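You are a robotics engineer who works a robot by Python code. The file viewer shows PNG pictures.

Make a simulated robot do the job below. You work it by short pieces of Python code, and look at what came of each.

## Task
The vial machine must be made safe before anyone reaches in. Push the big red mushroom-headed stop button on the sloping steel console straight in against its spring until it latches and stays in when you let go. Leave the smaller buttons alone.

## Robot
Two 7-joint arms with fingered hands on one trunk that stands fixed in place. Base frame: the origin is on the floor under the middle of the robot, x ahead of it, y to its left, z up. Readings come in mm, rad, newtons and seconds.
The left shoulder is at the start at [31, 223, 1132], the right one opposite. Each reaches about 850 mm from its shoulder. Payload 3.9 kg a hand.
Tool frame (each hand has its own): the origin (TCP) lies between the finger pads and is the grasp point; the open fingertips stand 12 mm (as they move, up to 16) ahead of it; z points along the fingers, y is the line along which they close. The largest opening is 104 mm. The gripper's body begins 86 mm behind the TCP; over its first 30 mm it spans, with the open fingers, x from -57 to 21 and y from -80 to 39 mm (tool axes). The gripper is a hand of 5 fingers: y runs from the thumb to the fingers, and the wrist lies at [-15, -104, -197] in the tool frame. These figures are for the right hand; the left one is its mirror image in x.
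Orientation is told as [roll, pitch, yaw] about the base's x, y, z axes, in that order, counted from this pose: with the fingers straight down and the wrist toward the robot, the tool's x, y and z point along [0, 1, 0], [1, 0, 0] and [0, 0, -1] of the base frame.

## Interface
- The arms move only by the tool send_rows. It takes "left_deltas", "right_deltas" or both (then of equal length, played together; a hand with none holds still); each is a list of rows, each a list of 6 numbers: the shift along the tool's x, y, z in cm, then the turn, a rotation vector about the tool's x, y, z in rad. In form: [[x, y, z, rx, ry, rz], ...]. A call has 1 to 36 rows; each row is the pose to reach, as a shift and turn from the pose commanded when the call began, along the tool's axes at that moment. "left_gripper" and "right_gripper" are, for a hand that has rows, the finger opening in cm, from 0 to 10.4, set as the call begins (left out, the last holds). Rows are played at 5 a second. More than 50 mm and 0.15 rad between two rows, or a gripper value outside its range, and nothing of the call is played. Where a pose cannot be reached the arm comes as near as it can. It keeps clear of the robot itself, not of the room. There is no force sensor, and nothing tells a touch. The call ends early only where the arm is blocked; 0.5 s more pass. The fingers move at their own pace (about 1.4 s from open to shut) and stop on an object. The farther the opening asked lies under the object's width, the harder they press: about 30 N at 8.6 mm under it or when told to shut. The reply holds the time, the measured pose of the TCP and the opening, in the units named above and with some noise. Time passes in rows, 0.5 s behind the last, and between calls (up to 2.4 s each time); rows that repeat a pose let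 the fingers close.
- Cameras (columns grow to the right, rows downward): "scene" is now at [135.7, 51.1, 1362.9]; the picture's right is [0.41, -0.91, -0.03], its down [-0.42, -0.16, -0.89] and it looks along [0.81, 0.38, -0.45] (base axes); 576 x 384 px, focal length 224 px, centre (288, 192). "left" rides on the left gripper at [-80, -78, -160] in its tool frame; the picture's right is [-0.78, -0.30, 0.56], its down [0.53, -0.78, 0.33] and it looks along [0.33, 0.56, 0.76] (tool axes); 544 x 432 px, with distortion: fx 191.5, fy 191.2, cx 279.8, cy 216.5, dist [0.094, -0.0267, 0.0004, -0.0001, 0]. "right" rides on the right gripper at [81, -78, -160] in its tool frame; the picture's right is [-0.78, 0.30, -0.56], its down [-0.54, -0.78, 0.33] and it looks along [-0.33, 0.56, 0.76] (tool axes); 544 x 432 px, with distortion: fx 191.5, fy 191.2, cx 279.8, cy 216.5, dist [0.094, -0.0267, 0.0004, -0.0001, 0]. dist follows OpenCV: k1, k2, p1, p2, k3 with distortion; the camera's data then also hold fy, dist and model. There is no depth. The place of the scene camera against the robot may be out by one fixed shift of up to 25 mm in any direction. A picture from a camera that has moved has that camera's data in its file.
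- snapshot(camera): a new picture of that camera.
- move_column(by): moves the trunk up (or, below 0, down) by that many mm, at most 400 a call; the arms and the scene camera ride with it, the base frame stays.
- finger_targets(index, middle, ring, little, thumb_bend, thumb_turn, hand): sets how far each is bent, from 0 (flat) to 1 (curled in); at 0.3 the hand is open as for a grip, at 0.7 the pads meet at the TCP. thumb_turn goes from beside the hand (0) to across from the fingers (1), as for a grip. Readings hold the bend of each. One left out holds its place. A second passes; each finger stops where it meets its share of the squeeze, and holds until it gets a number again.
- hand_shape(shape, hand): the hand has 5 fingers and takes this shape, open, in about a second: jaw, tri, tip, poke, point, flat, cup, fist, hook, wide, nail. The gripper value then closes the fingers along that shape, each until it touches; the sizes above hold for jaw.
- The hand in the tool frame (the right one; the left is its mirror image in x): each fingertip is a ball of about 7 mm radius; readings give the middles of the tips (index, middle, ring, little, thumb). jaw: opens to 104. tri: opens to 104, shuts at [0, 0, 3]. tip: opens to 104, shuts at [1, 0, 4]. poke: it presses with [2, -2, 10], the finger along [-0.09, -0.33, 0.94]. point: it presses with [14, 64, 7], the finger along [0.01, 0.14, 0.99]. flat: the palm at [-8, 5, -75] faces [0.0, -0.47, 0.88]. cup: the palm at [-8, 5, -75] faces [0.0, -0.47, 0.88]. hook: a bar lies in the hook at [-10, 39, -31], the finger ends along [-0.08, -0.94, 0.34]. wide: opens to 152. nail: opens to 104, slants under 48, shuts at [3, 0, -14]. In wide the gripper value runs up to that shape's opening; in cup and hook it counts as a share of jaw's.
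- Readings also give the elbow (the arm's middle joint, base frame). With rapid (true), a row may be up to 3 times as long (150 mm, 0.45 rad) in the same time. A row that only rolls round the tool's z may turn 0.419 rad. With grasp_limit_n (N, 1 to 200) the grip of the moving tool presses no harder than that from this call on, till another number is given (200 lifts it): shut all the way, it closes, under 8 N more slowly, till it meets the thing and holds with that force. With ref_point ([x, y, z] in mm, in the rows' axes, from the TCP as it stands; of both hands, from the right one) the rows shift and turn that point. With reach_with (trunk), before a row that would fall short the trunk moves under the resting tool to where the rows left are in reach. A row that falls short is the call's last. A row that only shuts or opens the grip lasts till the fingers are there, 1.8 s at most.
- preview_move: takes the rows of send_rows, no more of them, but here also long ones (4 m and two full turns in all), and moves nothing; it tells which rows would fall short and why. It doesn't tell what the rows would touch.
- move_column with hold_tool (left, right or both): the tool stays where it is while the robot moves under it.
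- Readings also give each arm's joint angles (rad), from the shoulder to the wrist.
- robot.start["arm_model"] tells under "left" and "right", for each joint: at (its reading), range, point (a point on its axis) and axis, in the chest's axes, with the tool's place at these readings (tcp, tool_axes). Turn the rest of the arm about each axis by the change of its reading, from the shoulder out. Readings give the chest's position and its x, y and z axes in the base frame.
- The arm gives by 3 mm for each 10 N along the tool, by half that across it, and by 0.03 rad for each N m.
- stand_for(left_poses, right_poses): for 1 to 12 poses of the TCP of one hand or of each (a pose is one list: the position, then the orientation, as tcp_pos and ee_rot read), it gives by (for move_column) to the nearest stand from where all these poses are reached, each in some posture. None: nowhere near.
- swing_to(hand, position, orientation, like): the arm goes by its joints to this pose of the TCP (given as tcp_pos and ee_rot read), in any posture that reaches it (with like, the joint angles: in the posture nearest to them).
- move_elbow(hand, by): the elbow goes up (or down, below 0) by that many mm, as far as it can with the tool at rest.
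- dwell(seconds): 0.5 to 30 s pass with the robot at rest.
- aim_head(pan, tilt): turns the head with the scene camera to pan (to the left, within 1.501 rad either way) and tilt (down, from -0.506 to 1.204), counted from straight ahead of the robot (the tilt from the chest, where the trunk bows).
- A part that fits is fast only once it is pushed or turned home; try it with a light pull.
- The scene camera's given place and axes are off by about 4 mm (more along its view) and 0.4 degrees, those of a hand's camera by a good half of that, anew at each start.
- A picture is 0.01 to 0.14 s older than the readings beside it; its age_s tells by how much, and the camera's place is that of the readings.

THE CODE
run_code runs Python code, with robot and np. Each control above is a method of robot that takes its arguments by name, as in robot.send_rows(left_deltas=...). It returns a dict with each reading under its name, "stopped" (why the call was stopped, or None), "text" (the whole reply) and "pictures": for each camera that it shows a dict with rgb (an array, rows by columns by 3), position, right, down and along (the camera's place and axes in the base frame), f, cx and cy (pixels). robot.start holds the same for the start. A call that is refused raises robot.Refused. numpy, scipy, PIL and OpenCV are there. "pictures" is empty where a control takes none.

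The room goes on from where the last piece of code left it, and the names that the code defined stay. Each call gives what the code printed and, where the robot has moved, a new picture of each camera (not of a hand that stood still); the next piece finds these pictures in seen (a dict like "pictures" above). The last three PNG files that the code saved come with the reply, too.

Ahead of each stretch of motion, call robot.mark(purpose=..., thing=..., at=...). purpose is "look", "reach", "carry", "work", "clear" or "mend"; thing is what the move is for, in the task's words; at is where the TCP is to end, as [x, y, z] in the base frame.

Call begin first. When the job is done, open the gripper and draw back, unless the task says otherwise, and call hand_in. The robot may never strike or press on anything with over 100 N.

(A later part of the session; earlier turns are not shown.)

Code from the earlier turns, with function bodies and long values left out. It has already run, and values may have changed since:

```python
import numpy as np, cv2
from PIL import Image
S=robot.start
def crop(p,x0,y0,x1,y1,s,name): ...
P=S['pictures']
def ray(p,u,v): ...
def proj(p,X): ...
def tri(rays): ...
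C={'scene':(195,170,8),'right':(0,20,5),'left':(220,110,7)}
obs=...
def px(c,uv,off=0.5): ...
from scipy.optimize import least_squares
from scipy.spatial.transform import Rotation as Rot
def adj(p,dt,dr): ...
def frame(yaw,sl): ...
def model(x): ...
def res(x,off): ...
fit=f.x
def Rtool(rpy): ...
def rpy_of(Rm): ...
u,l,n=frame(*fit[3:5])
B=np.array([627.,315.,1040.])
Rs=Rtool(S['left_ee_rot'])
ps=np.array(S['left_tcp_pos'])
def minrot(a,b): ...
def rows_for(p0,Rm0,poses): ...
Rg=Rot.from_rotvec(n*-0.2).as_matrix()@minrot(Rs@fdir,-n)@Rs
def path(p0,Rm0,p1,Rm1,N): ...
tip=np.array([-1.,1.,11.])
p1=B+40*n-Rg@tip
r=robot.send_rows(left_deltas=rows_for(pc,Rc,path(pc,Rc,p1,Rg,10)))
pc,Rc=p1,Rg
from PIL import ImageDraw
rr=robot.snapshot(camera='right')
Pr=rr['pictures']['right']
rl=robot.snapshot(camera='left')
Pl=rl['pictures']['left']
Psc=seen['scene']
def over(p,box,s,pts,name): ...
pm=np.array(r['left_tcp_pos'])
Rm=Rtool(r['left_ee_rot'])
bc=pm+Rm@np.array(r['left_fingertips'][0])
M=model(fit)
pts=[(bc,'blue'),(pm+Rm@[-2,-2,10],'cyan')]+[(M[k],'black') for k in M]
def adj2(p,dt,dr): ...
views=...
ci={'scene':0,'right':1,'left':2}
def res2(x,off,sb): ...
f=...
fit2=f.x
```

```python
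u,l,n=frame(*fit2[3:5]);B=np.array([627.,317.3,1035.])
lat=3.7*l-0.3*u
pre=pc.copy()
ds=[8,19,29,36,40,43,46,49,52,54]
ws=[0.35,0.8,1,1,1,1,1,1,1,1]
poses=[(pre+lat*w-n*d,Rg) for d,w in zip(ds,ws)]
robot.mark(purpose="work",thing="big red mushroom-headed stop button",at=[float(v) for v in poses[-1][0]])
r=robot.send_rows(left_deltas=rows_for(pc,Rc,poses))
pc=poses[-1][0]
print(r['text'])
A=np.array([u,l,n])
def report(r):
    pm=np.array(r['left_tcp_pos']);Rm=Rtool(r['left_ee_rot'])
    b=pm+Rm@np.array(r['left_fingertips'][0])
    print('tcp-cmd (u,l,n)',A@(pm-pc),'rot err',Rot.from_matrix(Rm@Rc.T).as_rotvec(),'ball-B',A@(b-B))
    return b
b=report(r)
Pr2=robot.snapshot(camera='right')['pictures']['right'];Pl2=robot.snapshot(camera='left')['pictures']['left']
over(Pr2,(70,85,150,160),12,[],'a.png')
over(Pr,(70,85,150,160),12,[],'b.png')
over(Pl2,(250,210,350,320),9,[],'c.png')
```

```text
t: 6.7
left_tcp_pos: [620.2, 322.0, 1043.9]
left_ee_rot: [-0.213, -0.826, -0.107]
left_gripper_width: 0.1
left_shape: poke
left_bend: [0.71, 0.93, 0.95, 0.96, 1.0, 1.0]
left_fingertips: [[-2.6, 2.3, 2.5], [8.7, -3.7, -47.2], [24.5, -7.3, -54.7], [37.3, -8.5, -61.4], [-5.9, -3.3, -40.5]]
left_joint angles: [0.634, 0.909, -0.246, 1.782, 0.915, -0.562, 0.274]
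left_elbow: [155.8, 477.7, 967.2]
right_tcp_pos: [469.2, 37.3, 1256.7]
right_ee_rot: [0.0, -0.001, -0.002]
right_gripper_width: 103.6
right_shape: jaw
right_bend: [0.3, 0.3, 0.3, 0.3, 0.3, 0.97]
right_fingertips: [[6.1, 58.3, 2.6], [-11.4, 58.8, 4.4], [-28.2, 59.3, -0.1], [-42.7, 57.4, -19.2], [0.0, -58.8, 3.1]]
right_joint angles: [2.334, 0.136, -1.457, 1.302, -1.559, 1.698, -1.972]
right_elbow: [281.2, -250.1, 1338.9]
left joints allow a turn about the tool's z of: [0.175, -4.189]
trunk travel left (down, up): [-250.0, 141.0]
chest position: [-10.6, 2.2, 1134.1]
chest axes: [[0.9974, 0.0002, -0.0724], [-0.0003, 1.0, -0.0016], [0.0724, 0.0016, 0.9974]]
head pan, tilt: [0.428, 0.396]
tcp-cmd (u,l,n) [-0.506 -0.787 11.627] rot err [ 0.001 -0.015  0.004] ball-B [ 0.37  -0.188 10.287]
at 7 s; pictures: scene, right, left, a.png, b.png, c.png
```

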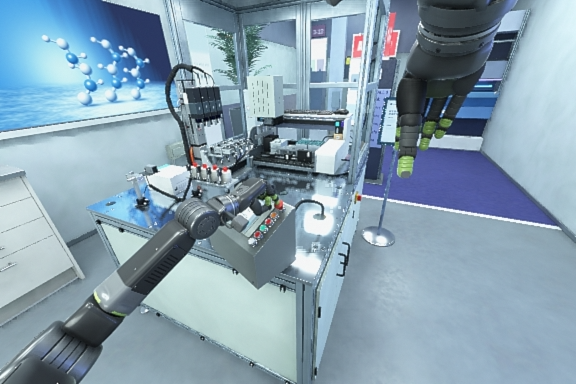

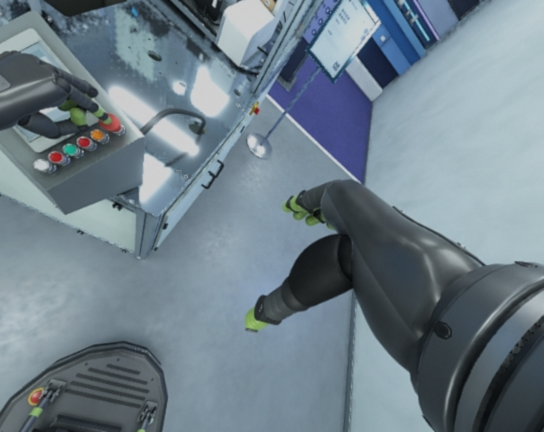

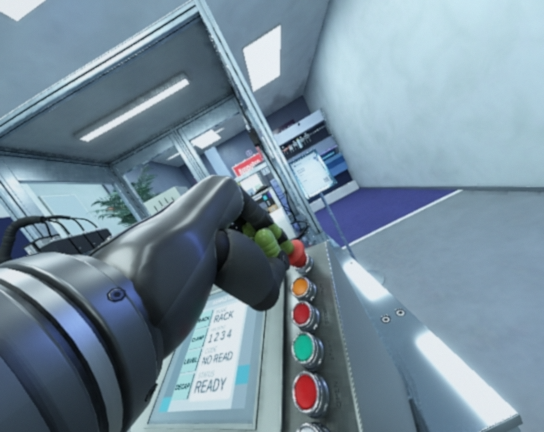

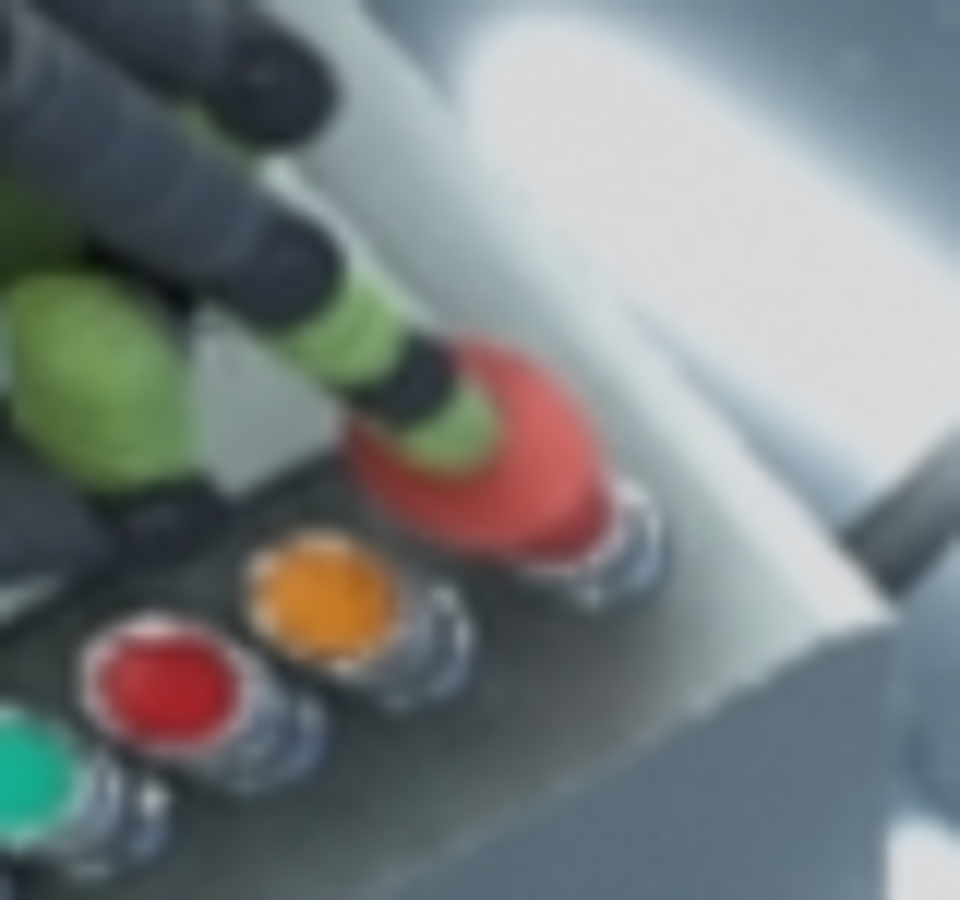

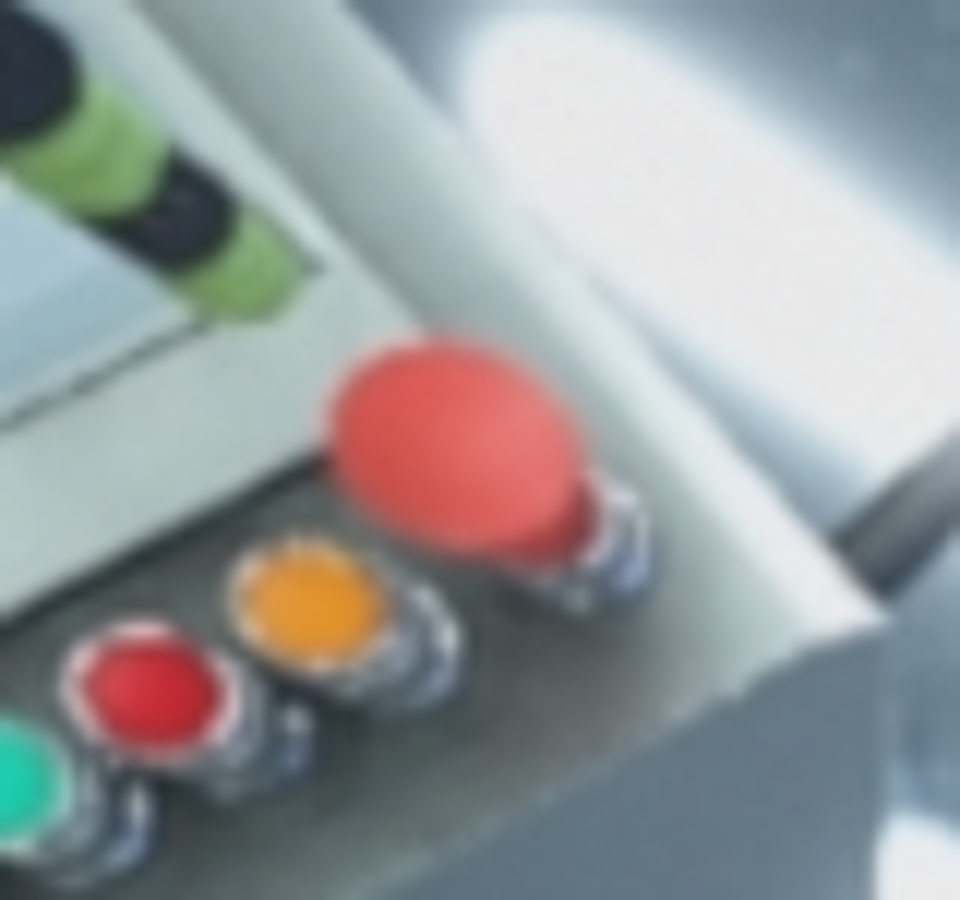

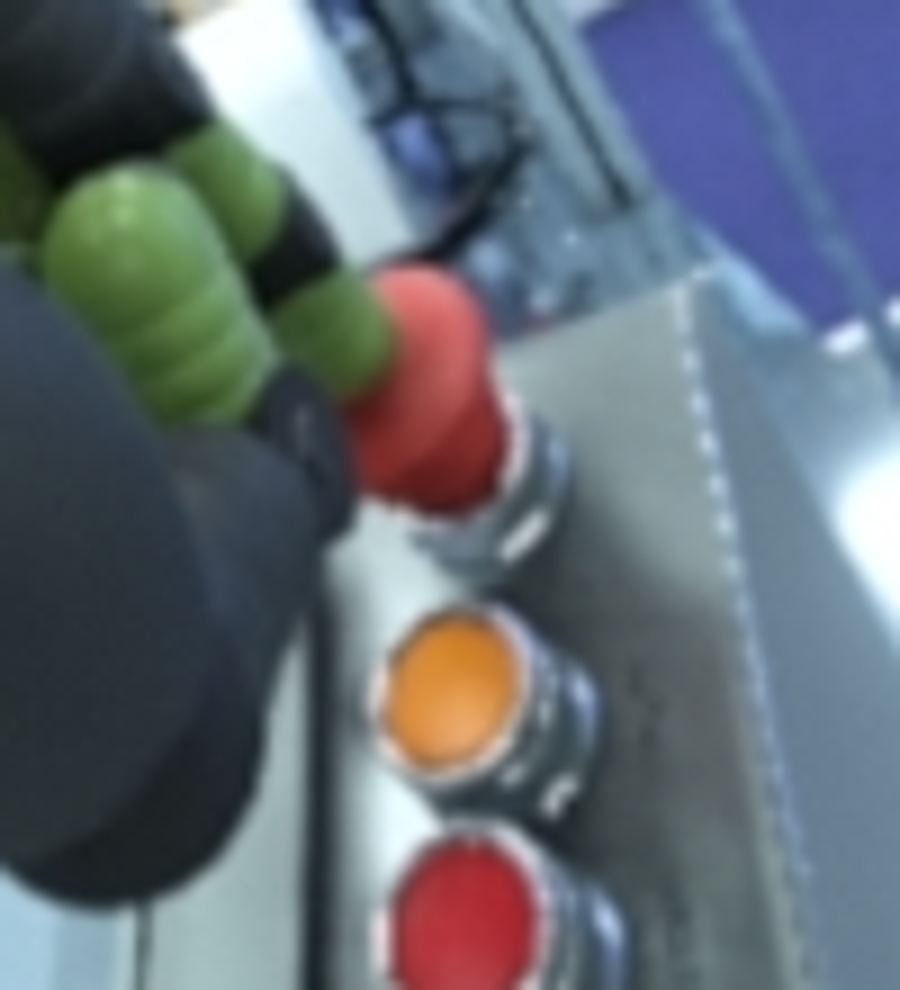

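```python
poses=[(pc-n*d,Rg) for d in (3,6,8.5,10)]
robot.mark(purpose="work",thing="big red mushroom-headed stop button",at=[float(v) for v in poses[-1][0]])
r=robot.send_rows(left_deltas=rows_for(pc,Rc,poses))
pc=poses[-1][0]
print(r['text'])
b=report(r)
Pr3=robot.snapshot(camera='right')['pictures']['right'];Pl3=robot.snapshot(camera='left')['pictures']['left']
over(Pr3,(70,85,150,160),12,[],'a.png')
over(Pl3,(250,210,350,320),9,[],'c.png')
```

```text
t: 7.8
left_tcp_pos: [621.6, 322.7, 1043.8]
left_ee_rot: [-0.219, -0.84, -0.104]
left_gripper_width: 0.1
left_shape: poke
left_bend: [0.71, 0.93, 0.95, 0.96, 1.0, 1.0]
left_fingertips: [[-2.1, 1.0, 3.6], [8.7, -3.7, -47.2], [24.5, -7.3, -54.7], [37.3, -8.5, -61.4], [-5.9, -3.3, -40.5]]
left_joint angles: [0.632, 0.899, -0.25, 1.77, 0.911, -0.545, 0.265]
left_elbow: [160.0, 475.9, 964.4]
right_tcp_pos: [468.3, 36.9, 1257.1]
right_ee_rot: [-0.001, 0.0, 0.0]
right_gripper_width: 103.6
right_shape: jaw
right_bend: [0.3, 0.3, 0.3, 0.3, 0.3, 0.97]
right_fingertips: [[6.1, 58.3, 2.6], [-11.4, 58.8, 4.4], [-28.2, 59.3, -0.1], [-42.7, 57.4, -19.2], [0.0, -58.8, 3.1]]
right_joint angles: [2.332, 0.136, -1.459, 1.3, -1.56, 1.696, -1.974]
right_elbow: [284.0, -247.4, 1341.3]
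left joints allow a turn about the tool's z of: [0.175, -4.189]
trunk travel left (down, up): [-250.0, 141.0]
chest position: [-14.0, 1.6, 1133.2]
chest axes: [[0.9976, 0.0004, -0.0698], [-0.0005, 1.0, -0.0015], [0.0698, 0.0015, 0.9976]]
head pan, tilt: [0.428, 0.396]
tcp-cmd (u,l,n) [ 0.403  0.351 21.045] rot err [-0.005 -0.029  0.002] ball-B [0.445 1.19  8.218]
at 8 s; pictures: scene, a.png, c.png
```

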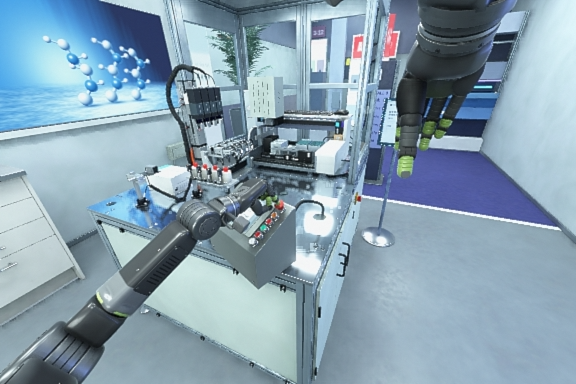

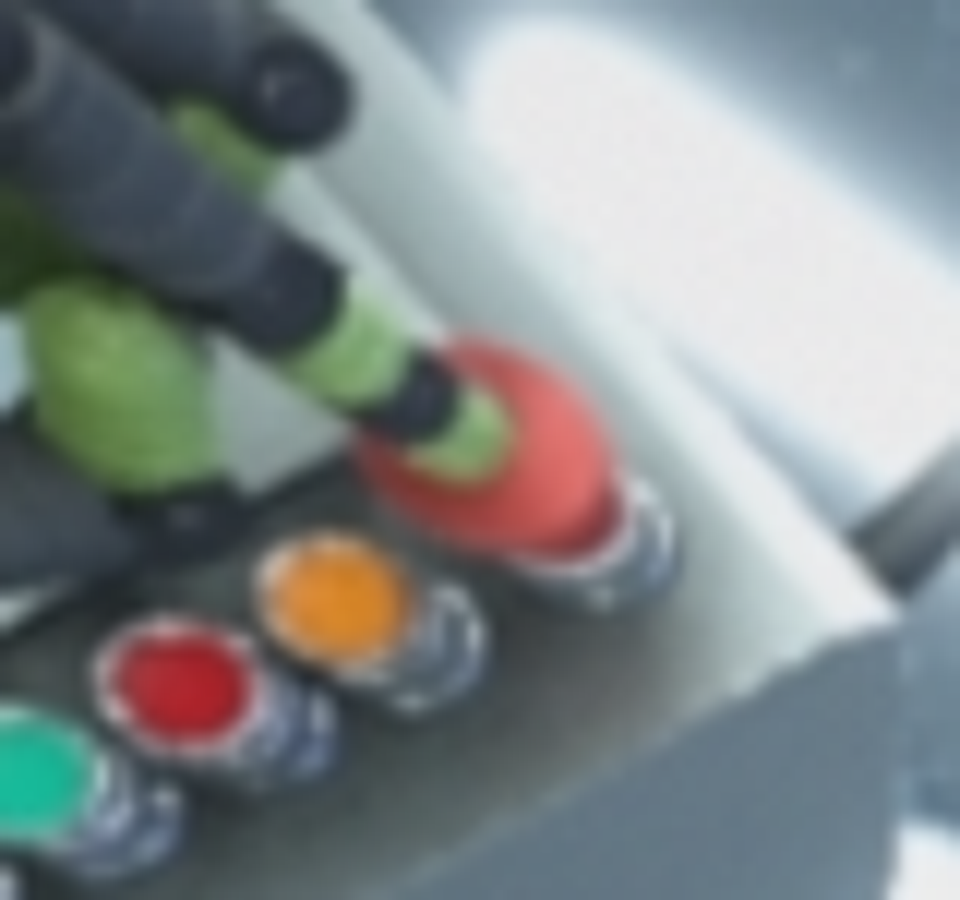

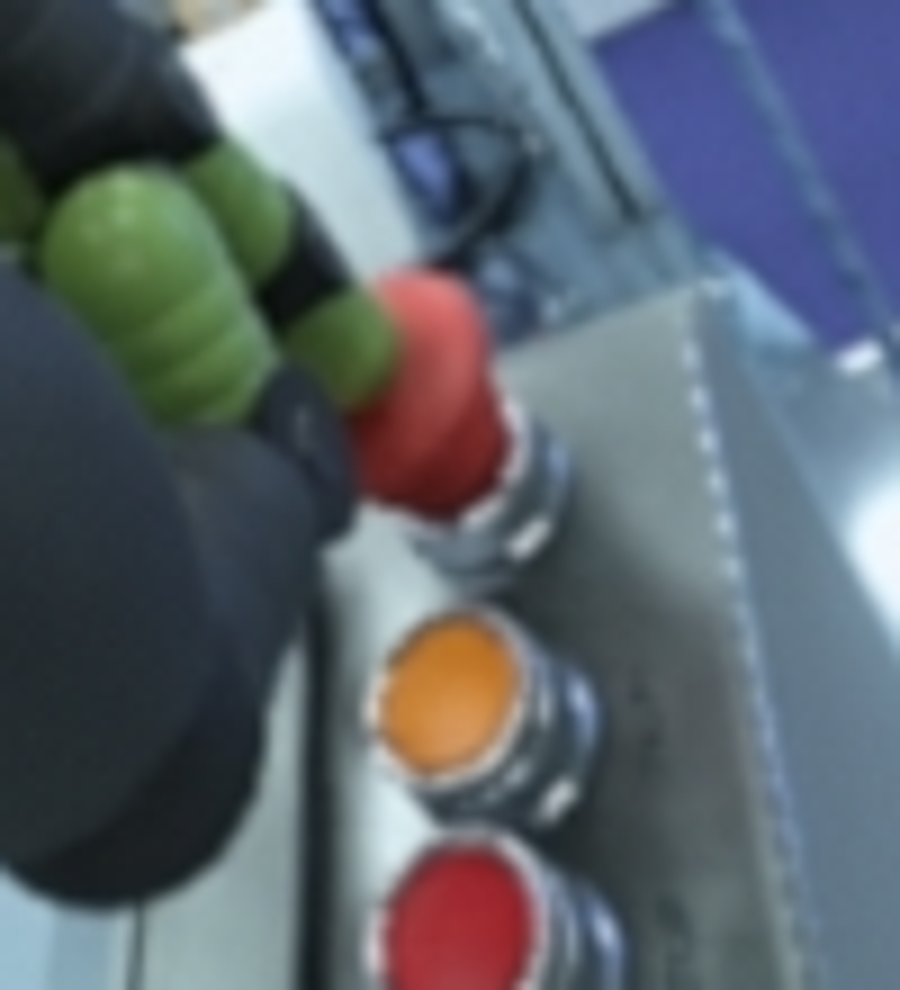

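```python
def stack(cam,N=8):
    ps_=[robot.snapshot(camera=cam)['pictures'][cam] for _ in range(N)]
    q=dict(ps_[0]);q['rgb']=np.mean([p['rgb'].astype(float) for p in ps_],0)
    for a in('position','right','down','along'):q[a]=np.mean([p[a] for p in ps_],0)
    return q
Pr3s=stack('right');Pl3s=stack('left')
def up(p,box,s):
    x0,y0,x1,y1=box
    return cv2.resize(p['rgb'][y0:y1,x0:x1].astype(np.float32),None,fx=s,fy=s,interpolation=cv2.INTER_CUBIC)
def blobs(p,box,s=10):
    im=up(p,box,s);Rr,G,Bl=im[...,0],im[...,1],im[...,2]
    out={}
    for nm,m in dict(red=(Rr-G>45)&(G-Bl<25),orange=(Rr-Bl>80)&(G-Bl>40),green=(G-Rr>70)).items():
        k,lab,st,cen=cv2.connectedComponentsWithStats(m.astype(np.uint8))
        out[nm]=[(np.round((cen[i]+.5)/s+box[:2],2),st[i,4]/s/s,np.round(st[i,:4]/s,1)) for i in range(1,k) if st[i,4]>15*s*s]
    return out
for nm,p in (('start',P['right']),('pre',Pr),('p1',Pr2),('p2',Pr3s)):
    print(nm)
    for k,v in blobs(p,(45,105,130,170)).items():
        for c,a,bb in v: print('  ',k,c,a,'x',bb[0],round(bb[0]+bb[2],1),'y',bb[1],round(bb[1]+bb[3],1))
ims=[np.clip(up(p,(88,106,134,146),12),0,255).astype(np.uint8) for p in (P['right'],Pr,Pr2,Pr3s)]
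Image.fromarray(np.vstack([np.hstack(ims[:2]),np.hstack(ims[2:])])).save('a.png')
ims=[np.clip(up(Pl,(290,252,340,322),10),0,255).astype(np.uint8)]+[np.clip(up(p,(275,232,325,302),10),0,255).astype(np.uint8) for p in (Pl2,Pl3s)]
Image.fromarray(np.hstack(ims)).save('b.png')
Image.fromarray(np.clip(up(Pl3s,(140,260,360,432),5),0,255).astype(np.uint8)).save('c.png')
```

```text
start
   red [108.8  123.21] 310.86 x 52.5 75.3 y 8.8 26.9
   red [ 83.46 143.26] 95.09 x 32.4 44.4 y 33.4 43.4
   red [ 55.33 158.13] 110.17999999999999 x 3.7 17.0 y 47.7 58.5
   orange [ 97.22 136.02] 64.22 x 47.4 57.2 y 26.7 35.1
   green [ 69.71 150.5 ] 93.89 x 18.6 30.7 y 40.5 50.4
pre
   red [108.49 122.8 ] 315.01 x 52.3 74.4 y 8.3 27.1
   red [ 82.73 142.78] 94.92999999999999 x 31.6 43.8 y 32.7 42.9
   red [ 54.6  157.82] 110.84 x 3.0 16.3 y 47.5 58.2
   orange [ 96.1 135.5] 76.06 x 45.6 56.5 y 26.1 34.8
   green [ 68.94 150.11] 95.88 x 17.8 30.2 y 40.1 50.0
p1
   red [112.55 124.4 ] 180.06 x 55.0 75.6 y 8.9 26.3
   red [ 84.09 142.48] 85.56 x 33.3 44.8 y 32.9 42.1
   red [ 56.12 157.3 ] 101.2 x 4.7 17.5 y 47.3 57.4
   orange [ 97.2  135.16] 66.96000000000001 x 47.0 57.3 y 25.9 34.4
   green [ 70.18 149.81] 86.8 x 19.2 31.1 y 40.2 49.5
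p2
   red [113.67 124.13] 174.66 x 56.2 76.3 y 8.7 26.4
   red [ 85.39 142.26] 85.33 x 34.6 46.1 y 32.6 42.0
   red [ 57.36 157.13] 102.42 x 6.0 18.7 y 46.9 57.2
   orange [ 98.35 135.18] 69.36 x 48.3 58.4 y 25.8 34.5
   green [ 71.6  149.77] 88.03 x 20.7 32.4 y 40.2 49.5
at 8 s; pictures: a.png, b.png, c.png
```

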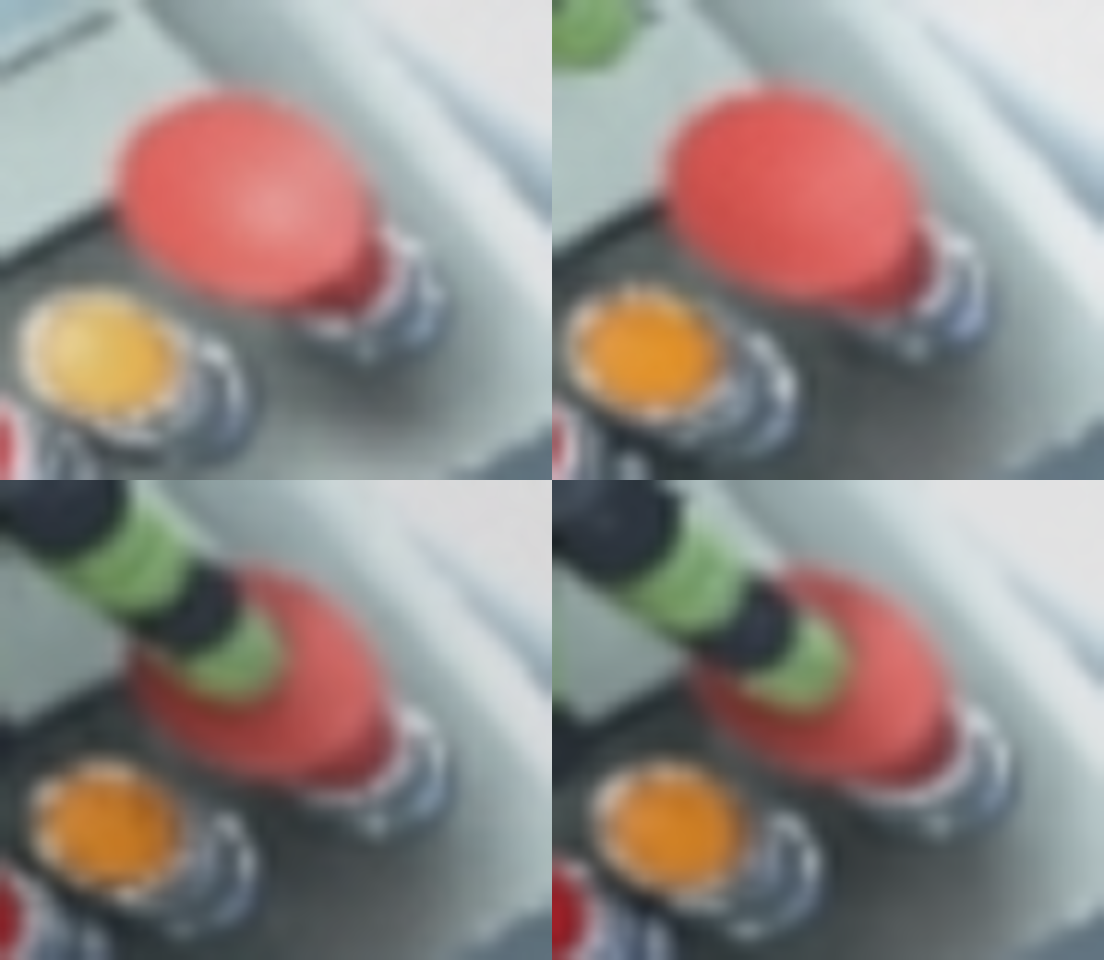

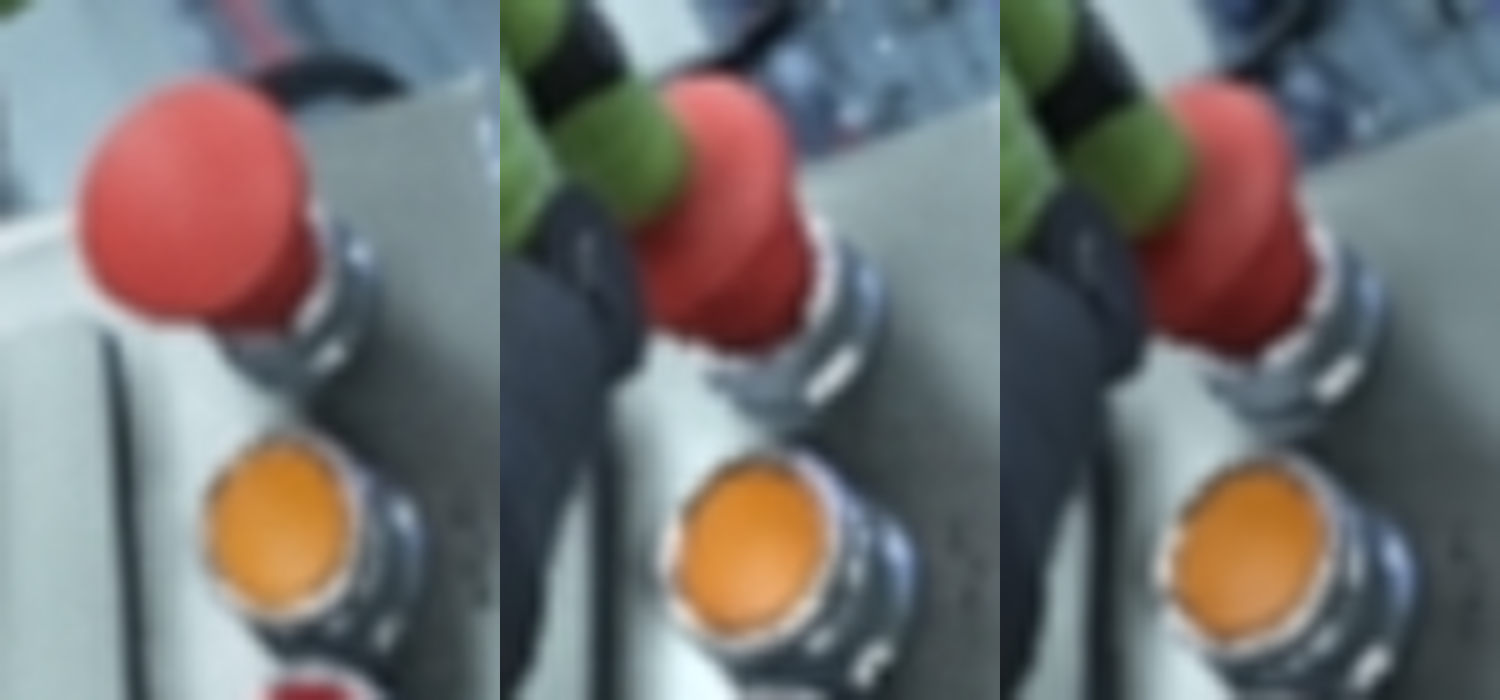

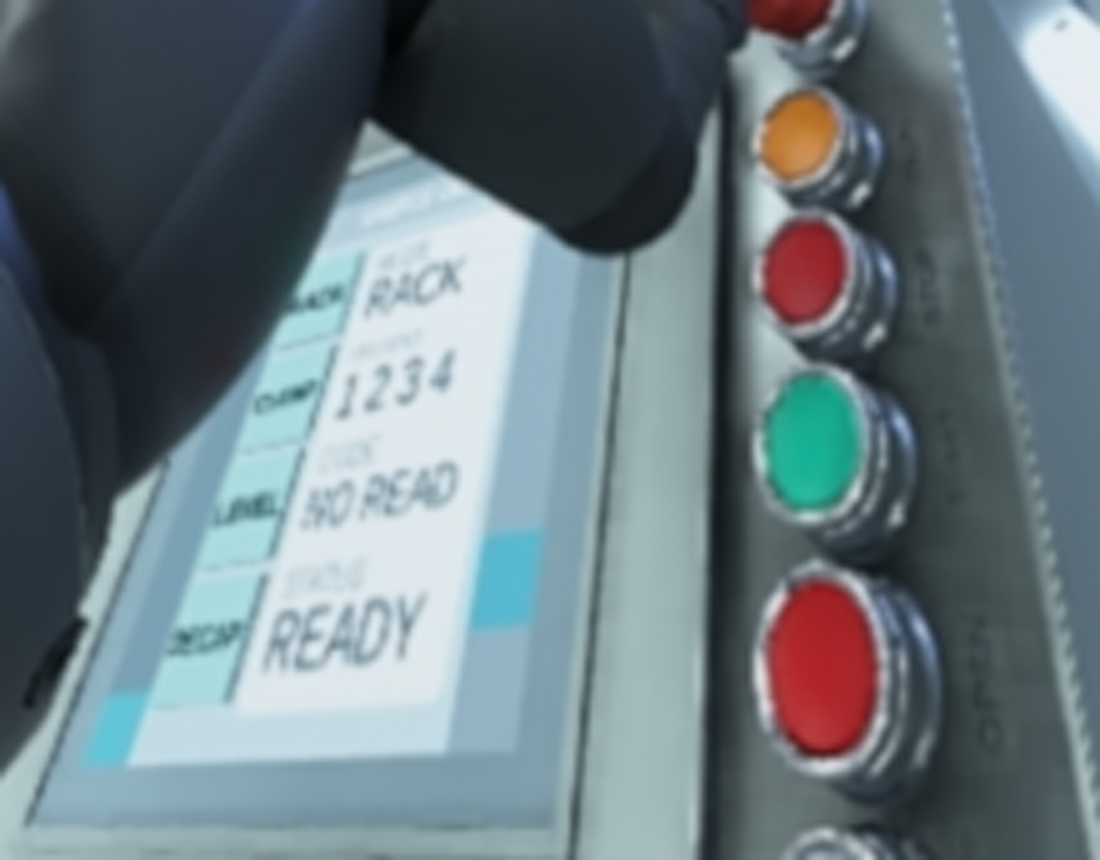

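```python
from scipy.ndimage import map_coordinates, gaussian_filter
M2=model(fit2)
def redness(p):
    im=p['rgb'].astype(float);return im[...,0]-0.5*(im[...,1]+im[...,2])
def chroma(p):
    im=p['rgb'].astype(float);return im.max(2)-im.min(2)
def projN(p,Xs): return np.array([proj(p,X) for X in Xs])
def edges(p,ch,cen,rad,angs,span=3.0):
    c=proj(p,cen);out=[]
    for a in angs:
        e=proj(p,cen+rad*(np.cos(a)*u+np.sin(a)*l));e2=proj(p,cen+rad*(np.cos(a+.01)*u+np.sin(a+.01)*l))
        t=(e2-e)/np.linalg.norm(e2-e);d=np.array([t[1],-t[0]]);d*=np.sign(d@(e-c))
        s=np.linspace(-span,span,61);q=e+s[:,None]*d
        v=map_coordinates(ch,[q[:,1],q[:,0]],order=3)
        g=-np.gradient(gaussian_filter(v,3));g=np.clip(g-0.4*g.max(),0,None)
        out.append((a,e+d*(g@s/g.sum()),d,v[0],v[-1]))
    return out
def fitview(p,cam,head_angs,name,box):
    i=ci[cam];q0=adj2(p,fit2[14+6*i:17+6*i],fit2[17+6*i:20+6*i])
    q=q0;rb=7.3;d=0;
    for it in range(3):
        E={k:edges(q,chroma(p),M2[k],rb,np.linspace(0,2*np.pi,24,endpoint=False),2.5) for k in('orange','red1','green','red2')}
        def rs(x):
            qq=adj2(q0,x[:3],x[3:6]);r=[]
            for k,es in E.items():
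                for a,pt,dd,_,_ in es:r.append((proj(qq,M2[k]+x[6]*(np.cos(a)*u+np.sin(a)*l))-pt)@dd/0.3)
            return np.r_[r,x[:3]/1.0,x[3:6]/0.004]
        f=least_squares(rs,np.r_[np.zeros(6),rb],loss='soft_l1');q=adj2(q0,f.x[:3],f.x[3:6]);rb=f.x[6]
    return q,rb,E
Q={}
for nm,p,cam in(('L0',Pl,'left'),('L1',Pl2,'left'),('L2',Pl3s,'left'),('Rs',P['right'],'right'),('R0',Pr,'right'),('R1',Pr2,'right'),('R2',Pr3s,'right')):
    q,rb,E=fitview(p,cam,None,nm,None);Q[nm]=(p,q);print(nm,rb)
def draw(nm,box,s,circles):
    p,q=Q[nm];im=Image.fromarray(np.clip(up(p,box,s),0,255).astype(np.uint8));d=ImageDraw.Draw(im)
    for cen,rad,col in circles:
        for a in np.linspace(0,2*np.pi,24,endpoint=False):
            z=(proj(q,cen+rad*(np.cos(a)*u+np.sin(a)*l))+0.5-box[:2])*s
            d.ellipse([z[0]-1.5,z[1]-1.5,z[0]+1.5,z[1]+1.5],fill=col if a>0 else 'yellow')
    return np.array(im)
cs=[(M2['mush'],13.5,'blue'),(M2['orange'],7.3,'black')]
Image.fromarray(np.hstack([draw('L0',(290,252,340,322),10,cs),draw('L1',(275,232,325,302),10,cs),draw('L2',(275,232,325,302),10,cs)])).save('a.png')
ims=[draw(k,(88,106,134,146),12,cs) for k in('Rs','R0','R1','R2')]
Image.fromarray(np.vstack([np.hstack(ims[:2]),np.hstack(ims[2:])])).save('b.png')
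```

```text
L0 7.793663118749001
L1 7.740871719001281
L2 7.782171090892002
Rs 7.848810434206604
R0 7.546812142894341
R1 7.490414409056351
R2 7.4902904193114015
at 8 s; pictures: a.png, b.png
```

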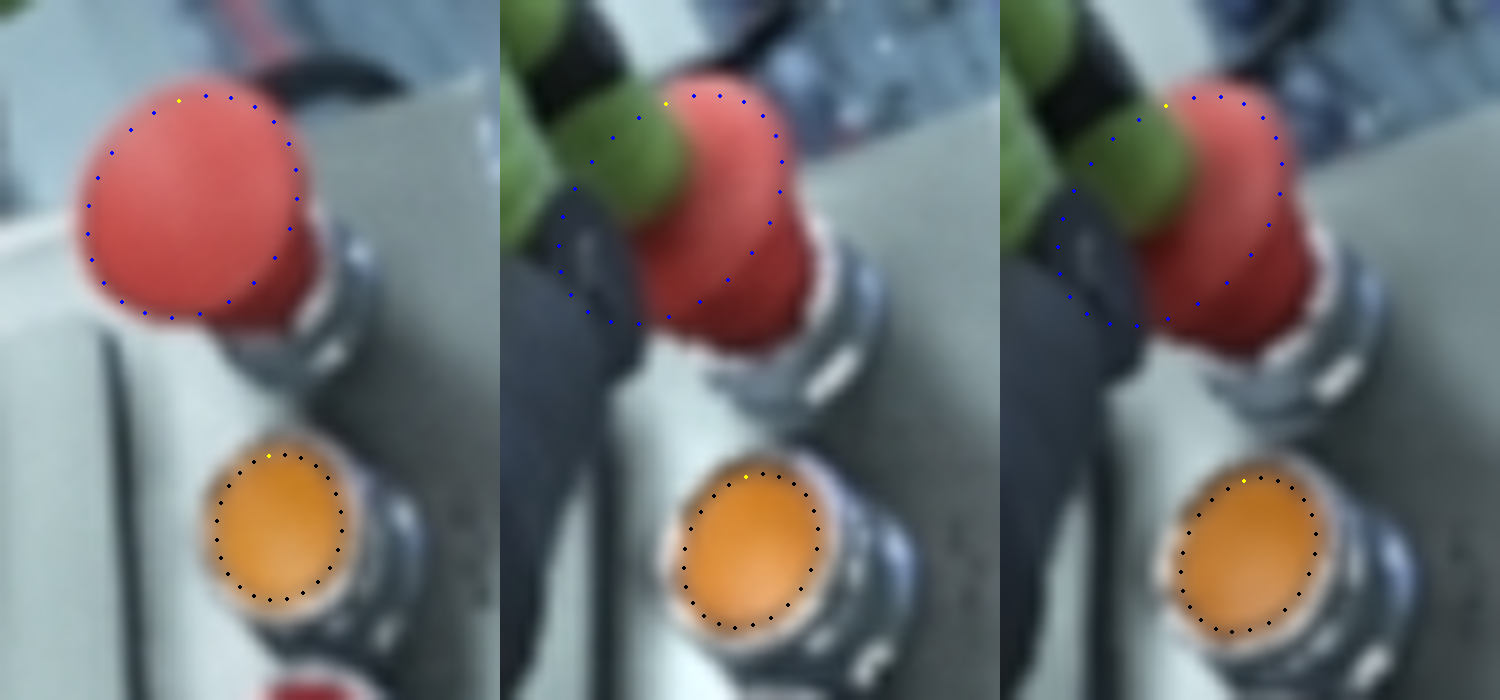

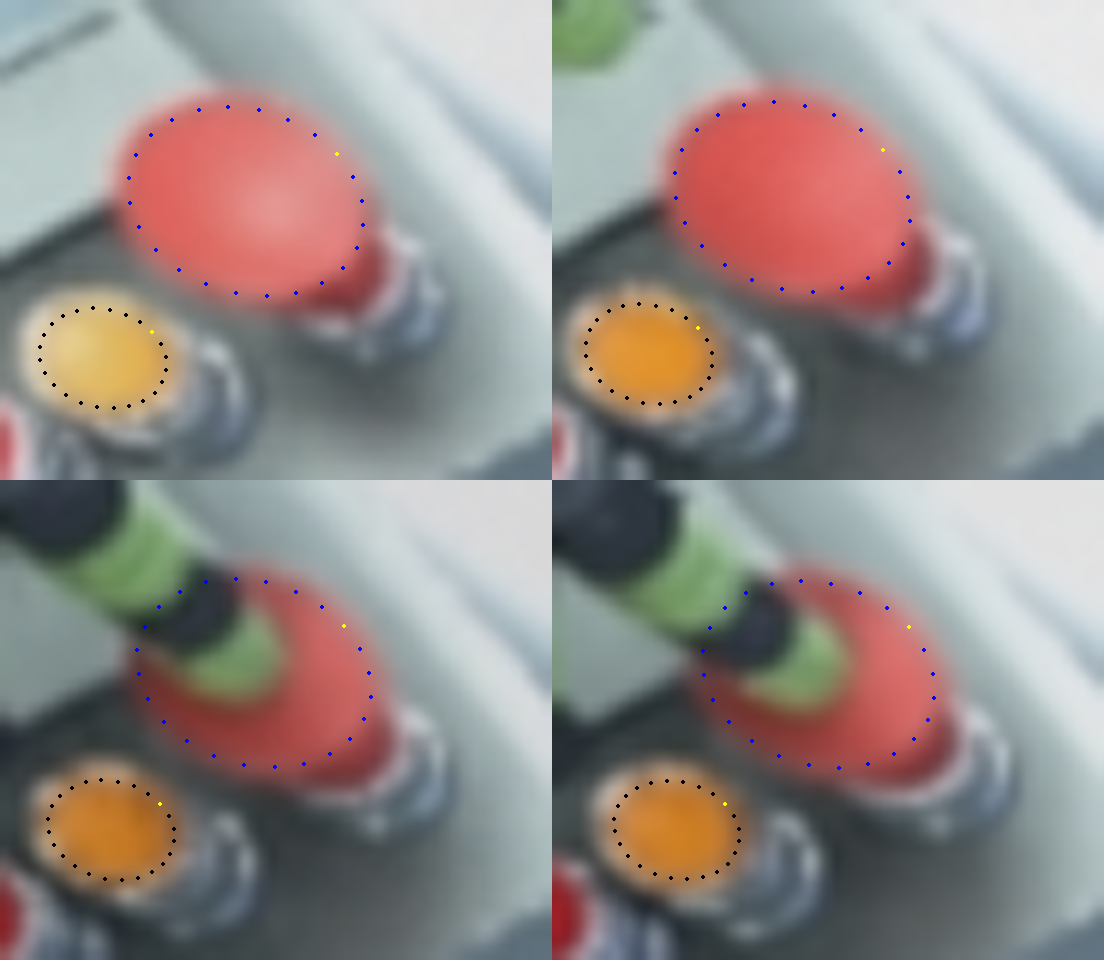

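```python
angsets={'L0':np.arange(-180,180,10),'L1':np.r_[np.arange(-80,-5,5),np.arange(150,170,5)],'L2':np.r_[np.arange(-80,-5,5),np.arange(150,170,5)]}
def headedges(nm,degs,cen,rad):
    p,q=Q[nm];return edges(q,redness(p),cen,rad,np.radians(degs),3.0)
cen=M2['mush']
for nm in ('Rs','R0','R1','R2','L0','L1','L2'):
    p,q=Q[nm];degs=np.arange(-180,180,15)
    es=headedges(nm,degs,cen,14.5);o=[]
    for a,pt,dd,v0,v1 in es:
        X=cen+14.5*(np.cos(a)*u+np.sin(a)*l);e=(pt-proj(q,X))@dd;s=(proj(q,X-n)-proj(q,X))@dd
        o.append(f'{int(round(np.degrees(a)))}:{e:+.2f}({s:+.2f})')
    print(nm,' '.join(o))
```

```text
Rs -180:+0.06(-0.08) -165:-0.09(+0.02) -150:-0.05(+0.12) -135:+0.03(+0.20) -120:+0.31(+0.28) -105:+0.80(+0.35) -90:+1.33(+0.40) -75:+2.07(+0.43) -60:+1.51(+0.42) -45:+0.45(+0.35) -30:+0.08(+0.26) -15:-0.00(+0.15) 0:+0.02(+0.04) 15:+0.25(-0.06) 30:+0.33(-0.16) 45:+0.37(-0.24) 60:+0.37(-0.32) 75:+0.31(-0.40) 90:+0.27(-0.46) 105:+0.26(-0.50) 120:+0.23(-0.49) 135:+0.19(-0.43) 150:+0.31(-0.32) 165:+0.28(-0.20)
R0 -180:-0.05(-0.08) -165:-0.20(+0.02) -150:-0.16(+0.12) -135:+0.01(+0.20) -120:+0.17(+0.28) -105:+0.89(+0.35) -90:+1.74(+0.41) -75:+1.66(+0.43) -60:+1.09(+0.42) -45:+0.30(+0.36) -30:+0.04(+0.26) -15:+0.09(+0.15) 0:+0.00(+0.04) 15:+0.16(-0.06) 30:+0.26(-0.16) 45:+0.32(-0.24) 60:+0.44(-0.33) 75:+0.26(-0.40) 90:+0.20(-0.46) 105:+0.12(-0.50) 120:+0.02(-0.49) 135:-0.09(-0.43) 150:-0.00(-0.32) 165:+0.10(-0.20)
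R1 -180:-0.11(-0.08) -165:-0.23(+0.03) -150:-0.08(+0.12) -135:+0.12(+0.21) -120:+0.33(+0.28) -105:+0.85(+0.35) -90:+1.59(+0.40) -75:+2.04(+0.43) -60:+1.24(+0.42) -45:+0.45(+0.35) -30:+0.13(+0.25) -15:-0.02(+0.14) 0:+0.06(+0.03) 15:+0.14(-0.07) 30:+0.31(-0.16) 45:+0.62(-0.25) 60:+0.82(-0.33) 75:+0.53(-0.40) 90:+0.15(-0.46) 105:-1.74(-0.50) 120:+0.56(-0.49) 135:+0.46(-0.42) 150:+0.30(-0.32) 165:+0.11(-0.19)
R2 -180:+0.07(-0.08) -165:-0.15(+0.03) -150:-0.01(+0.12) -135:+0.18(+0.21) -120:+0.33(+0.28) -105:+0.98(+0.35) -90:+1.59(+0.40) -75:+1.48(+0.43) -60:+1.01(+0.41) -45:+0.49(+0.35) -30:+0.14(+0.25) -15:-0.07(+0.14) 0:-0.01(+0.03) 15:+0.05(-0.07) 30:+0.07(-0.16) 45:+0.33(-0.24) 60:+0.68(-0.32) 75:+0.74(-0.40) 90:-0.01(-0.46) 105:-2.07(-0.49) 120:-2.69(-0.48) 135:+0.98(-0.42) 150:+0.74(-0.31) 165:+0.40(-0.19)
L0 -180:-0.24(+0.50) -165:+0.48(+0.56) -150:-0.11(+0.58) -135:+0.89(+0.57) -120:+0.91(+0.52) -105:+0.06(+0.44) -90:-0.13(+0.32) -75:-0.11(+0.17) -60:+0.20(-0.01) -45:+0.39(-0.18) -30:+0.53(-0.33) -15:+0.79(-0.44) 0:+0.80(-0.51) 15:+0.87(-0.55) 30:+0.82(-0.56) 45:+0.76(-0.56) 60:+0.60(-0.53) 75:+0.31(-0.48) 90:+0.03(-0.40) 105:-0.15(-0.29) 120:-0.31(-0.13) 135:-0.61(+0.05) 150:-0.68(+0.23) 165:-0.67(+0.39)
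L1 -180:+0.76(+0.66) -165:+0.64(+0.72) -150:-0.07(+0.74) -135:-0.07(+0.73) -120:+2.01(+0.68) -105:+0.57(+0.59) -90:+0.09(+0.44) -75:+0.14(+0.23) -60:+0.35(-0.03) -45:+0.48(-0.28) -30:+1.06(-0.47) -15:+1.17(-0.59) 0:+1.14(-0.65) 15:-0.42(-0.69) 30:-1.10(-0.70) 45:-0.29(-0.70) 60:-0.25(-0.67) 75:-2.25(-0.63) 90:+2.47(-0.54) 105:+0.33(-0.39) 120:-1.22(-0.17) 135:-0.73(+0.10) 150:-0.57(+0.36) 165:-0.06(+0.54)
L2 -180:+1.22(+0.67) -165:+1.24(+0.73) -150:-0.17(+0.75) -135:-1.19(+0.74) -120:+2.11(+0.69) -105:+0.56(+0.60) -90:+0.11(+0.45) -75:-0.05(+0.23) -60:+0.20(-0.03) -45:+0.55(-0.29) -30:+0.85(-0.48) -15:+0.65(-0.60) 0:+0.93(-0.66) 15:-1.06(-0.69) 30:-1.68(-0.71) 45:+1.94(-0.70) 60:+0.86(-0.68) 75:-2.60(-0.63) 90:+2.59(-0.55) 105:-0.47(-0.40) 120:-1.19(-0.17) 135:-0.77(+0.11) 150:+0.88(+0.37) 165:+0.80(+0.55)
at 8 s; pictures: none, as the robot has not moved
```

```python
am=S['arm_model']['left']
def fk(qs,cp,ca):
    Rr=np.eye(3);t=np.zeros(3);axes=[];pts=[]
    for a,p,q0,q in zip(am['axis'],am['point'],am['at'],qs):
        a=np.array(a)/np.linalg.norm(a);p=np.array(p)
        axes.append(Rr@a);pts.append(Rr@p+t)
        Ri=Rot.from_rotvec(a*(q-q0)).as_matrix()
        t=Rr@(p-Ri@p)+t;Rr=Rr@Ri
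    Cm=np.array(ca).T;cp=np.array(cp)
    tcp=Cm@(Rr@am['tcp']+t)+cp
    return tcp,Cm@Rr@np.array(am['tool_axes']).T,[Cm@a for a in axes],[Cm@p+cp for p in pts]
states={'start':([1.285,1.215,-0.276,2.042,1.433,-1.984,0.59],[-8.3,2.1,1135.3],[[0.9973,-0.0001,-0.0739],[0,1,-0.002],[0.0739,0.002,0.9973]],[376.7,377.8,1150.6],[0,-0.001,0]),
'pre':([0.665,0.976,-0.202,1.862,0.951,-0.668,0.335],[-6.9,2.2,1133.7],[[0.9972,-0.0001,-0.0753],[0,1,-0.0019],[0.0753,0.0019,0.9972]],[601.2,325.2,1081.1],[-0.213,-0.807,-0.111]),
'p1':([0.634,0.909,-0.246,1.782,0.915,-0.562,0.274],[-10.6,2.2,1134.1],[[0.9974,0.0002,-0.0724],[-0.0003,1,-0.0016],[0.0724,0.0016,0.9974]],[620.2,322.0,1043.9],[-0.213,-0.826,-0.107]),
'p2':([0.632,0.899,-0.25,1.77,0.911,-0.545,0.265],[-14.0,1.6,1133.2],[[0.9976,0.0004,-0.0698],[-0.0005,1,-0.0015],[0.0698,0.0015,0.9976]],[621.6,322.7,1043.8],[-0.219,-0.84,-0.104])}
for k,(qs,cp,ca,tp,rp) in states.items():
    t,Rm,ax,pt=fk(qs,cp,ca)
    print(k,'reading-fk',A@(tp-t),Rot.from_matrix(Rtool(rp)@Rm.T).as_rotvec(),'torque per N',np.array([a@np.cross(t-p,n) for a,p in zip(ax,pt)])/1000)
X,e=tri([ray(Q['L0'][1],262,309),ray(adj2(Psc,fit2[14:17],fit2[17:20]),251,204.5),ray(Q['R0'][1],26,124)])
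print('thumb knuckle pre',A@(X-B),e)
X,e=tri([ray(Q['L0'][1],286,259),ray(Q['R0'][1],64,115)])
print('thumb joint pre',A@(X-B),e)
rs_=robot.snapshot(camera='scene');print(rs_['text'])
Image.fromarray(np.clip(up(rs_['pictures']['scene'],(170,150,330,290),6),0,255).astype(np.uint8)).save('a.png')
Image.fromarray(np.clip(up(Pr3s,(0,40,160,200),6),0,255).astype(np.uint8)).save('b.png')
```

```text
start reading-fk [-0.508  3.351 -1.772] [-0.001 -0.001  0.   ] torque per N [ 0.314  0.159  0.266 -0.016 -0.018 -0.005 -0.003]
pre reading-fk [-1.187  0.995 -2.111] [-0.003  0.003 -0.002] torque per N [ 0.485  0.155  0.433  0.196 -0.005  0.164  0.016]
p1 reading-fk [-1.164  1.924 -2.629] [-0.001  0.003  0.002] torque per N [0.488 0.157 0.423 0.231 0.003 0.168 0.016]
p2 reading-fk [ 0.639  3.825 -0.894] [-0.004 -0.    -0.   ] torque per N [0.491 0.157 0.422 0.236 0.004 0.17  0.016]
thumb knuckle pre [-65.63   -4.869  77.339] [4.431419177719375, 2.4768087042594553, 3.235924552630912]
thumb joint pre [-27.446 -13.83   69.639] [0.07191566018127311, 0.07191566018109596]
taken
at 8 s; pictures: a.png, b.png
```

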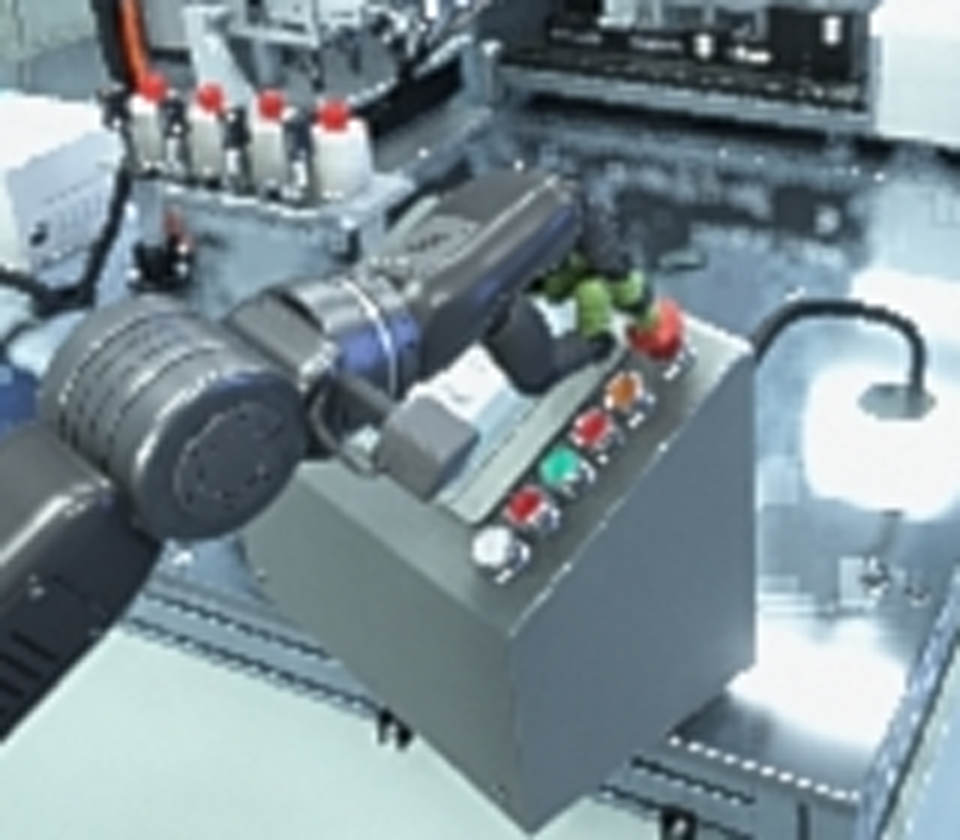

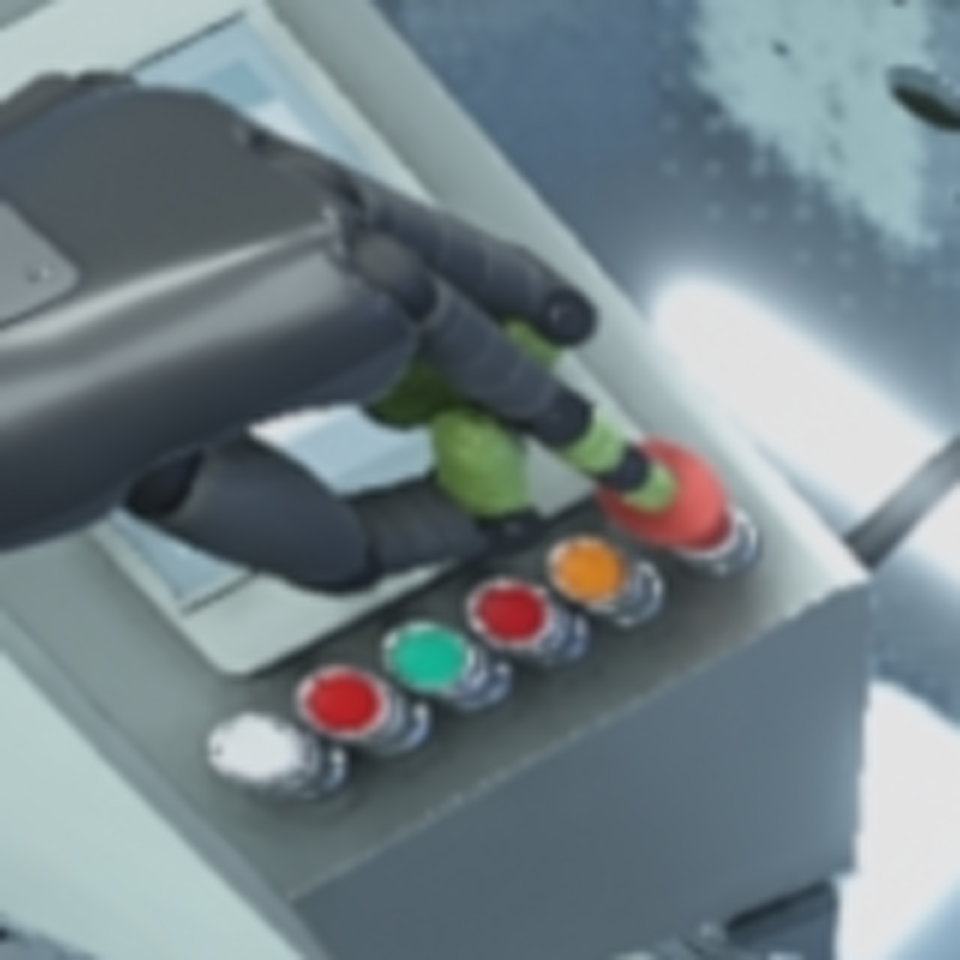

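```python
poses=[(pc-n*d,Rg) for d in (3,6,8.5,10)]
robot.mark(purpose="work",thing="big red mushroom-headed stop button",at=[float(v) for v in poses[-1][0]])
r=robot.send_rows(left_deltas=rows_for(pc,Rc,poses))
pc=poses[-1][0]
print(r['text'])
b=report(r)
Pr4=stack('right',4);Pl4=stack('left',4)
for nm,p,cam in(('L3',Pl4,'left'),('R3',Pr4,'right')):
    q,rb,E=fitview(p,cam,None,nm,None);Q[nm]=(p,q);print(nm,rb)
cs=[(M2['mush'],14.5,'blue'),(M2['orange'],7.6,'black')]
Image.fromarray(np.hstack([draw('L2',(265,225,325,302),10,cs),draw('L3',(265,225,325,302),10,cs)])).save('a.png')
Image.fromarray(np.hstack([draw(k,(88,100,138,146),12,cs) for k in('R2','R3')])).save('b.png')
Image.fromarray(np.clip(up(Pl4,(140,220,360,432),4),0,255).astype(np.uint8)).save('c.png')
```

```text
t: 9.0
left_tcp_pos: [625.3, 319.8, 1039.3]
left_ee_rot: [-0.218, -0.846, -0.106]
left_gripper_width: 0.1
left_shape: poke
left_bend: [0.71, 0.93, 0.95, 0.96, 1.0, 1.0]
left_fingertips: [[-2.0, -1.3, 2.6], [8.7, -3.7, -47.2], [24.5, -7.3, -54.7], [37.3, -8.5, -61.4], [-6.5, -4.3, -41.3]]
left_joint angles: [0.632, 0.888, -0.258, 1.752, 0.909, -0.522, 0.251]
left_elbow: [159.5, 476.2, 962.2]
right_tcp_pos: [468.5, 36.8, 1256.9]
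right_ee_rot: [-0.001, 0.0, 0.0]
right_gripper_width: 103.6
right_shape: jaw
right_bend: [0.3, 0.3, 0.3, 0.3, 0.3, 0.97]
right_fingertips: [[6.1, 58.3, 2.6], [-11.4, 58.8, 4.4], [-28.2, 59.3, -0.1], [-42.7, 57.4, -19.2], [0.0, -58.8, 3.1]]
right_joint angles: [2.33, 0.133, -1.461, 1.293, -1.56, 1.695, -1.979]
right_elbow: [284.9, -248.3, 1341.2]
left joints allow a turn about the tool's z of: [0.175, -4.189]
trunk travel left (down, up): [-250.0, 141.0]
chest position: [-14.4, 1.5, 1133.7]
chest axes: [[0.9976, 0.0003, -0.0686], [-0.0004, 1.0, -0.0013], [0.0686, 0.0013, 0.9976]]
head pan, tilt: [0.428, 0.396]
tcp-cmd (u,l,n) [ 2.307 -1.102 24.994] rot err [-0.005 -0.035  0.001] ball-B [-0.137 -0.503  2.244]
L3 7.7870790177329585
R3 7.4635731841644875
at 9 s; pictures: scene, left, a.png, b.png, c.png
```

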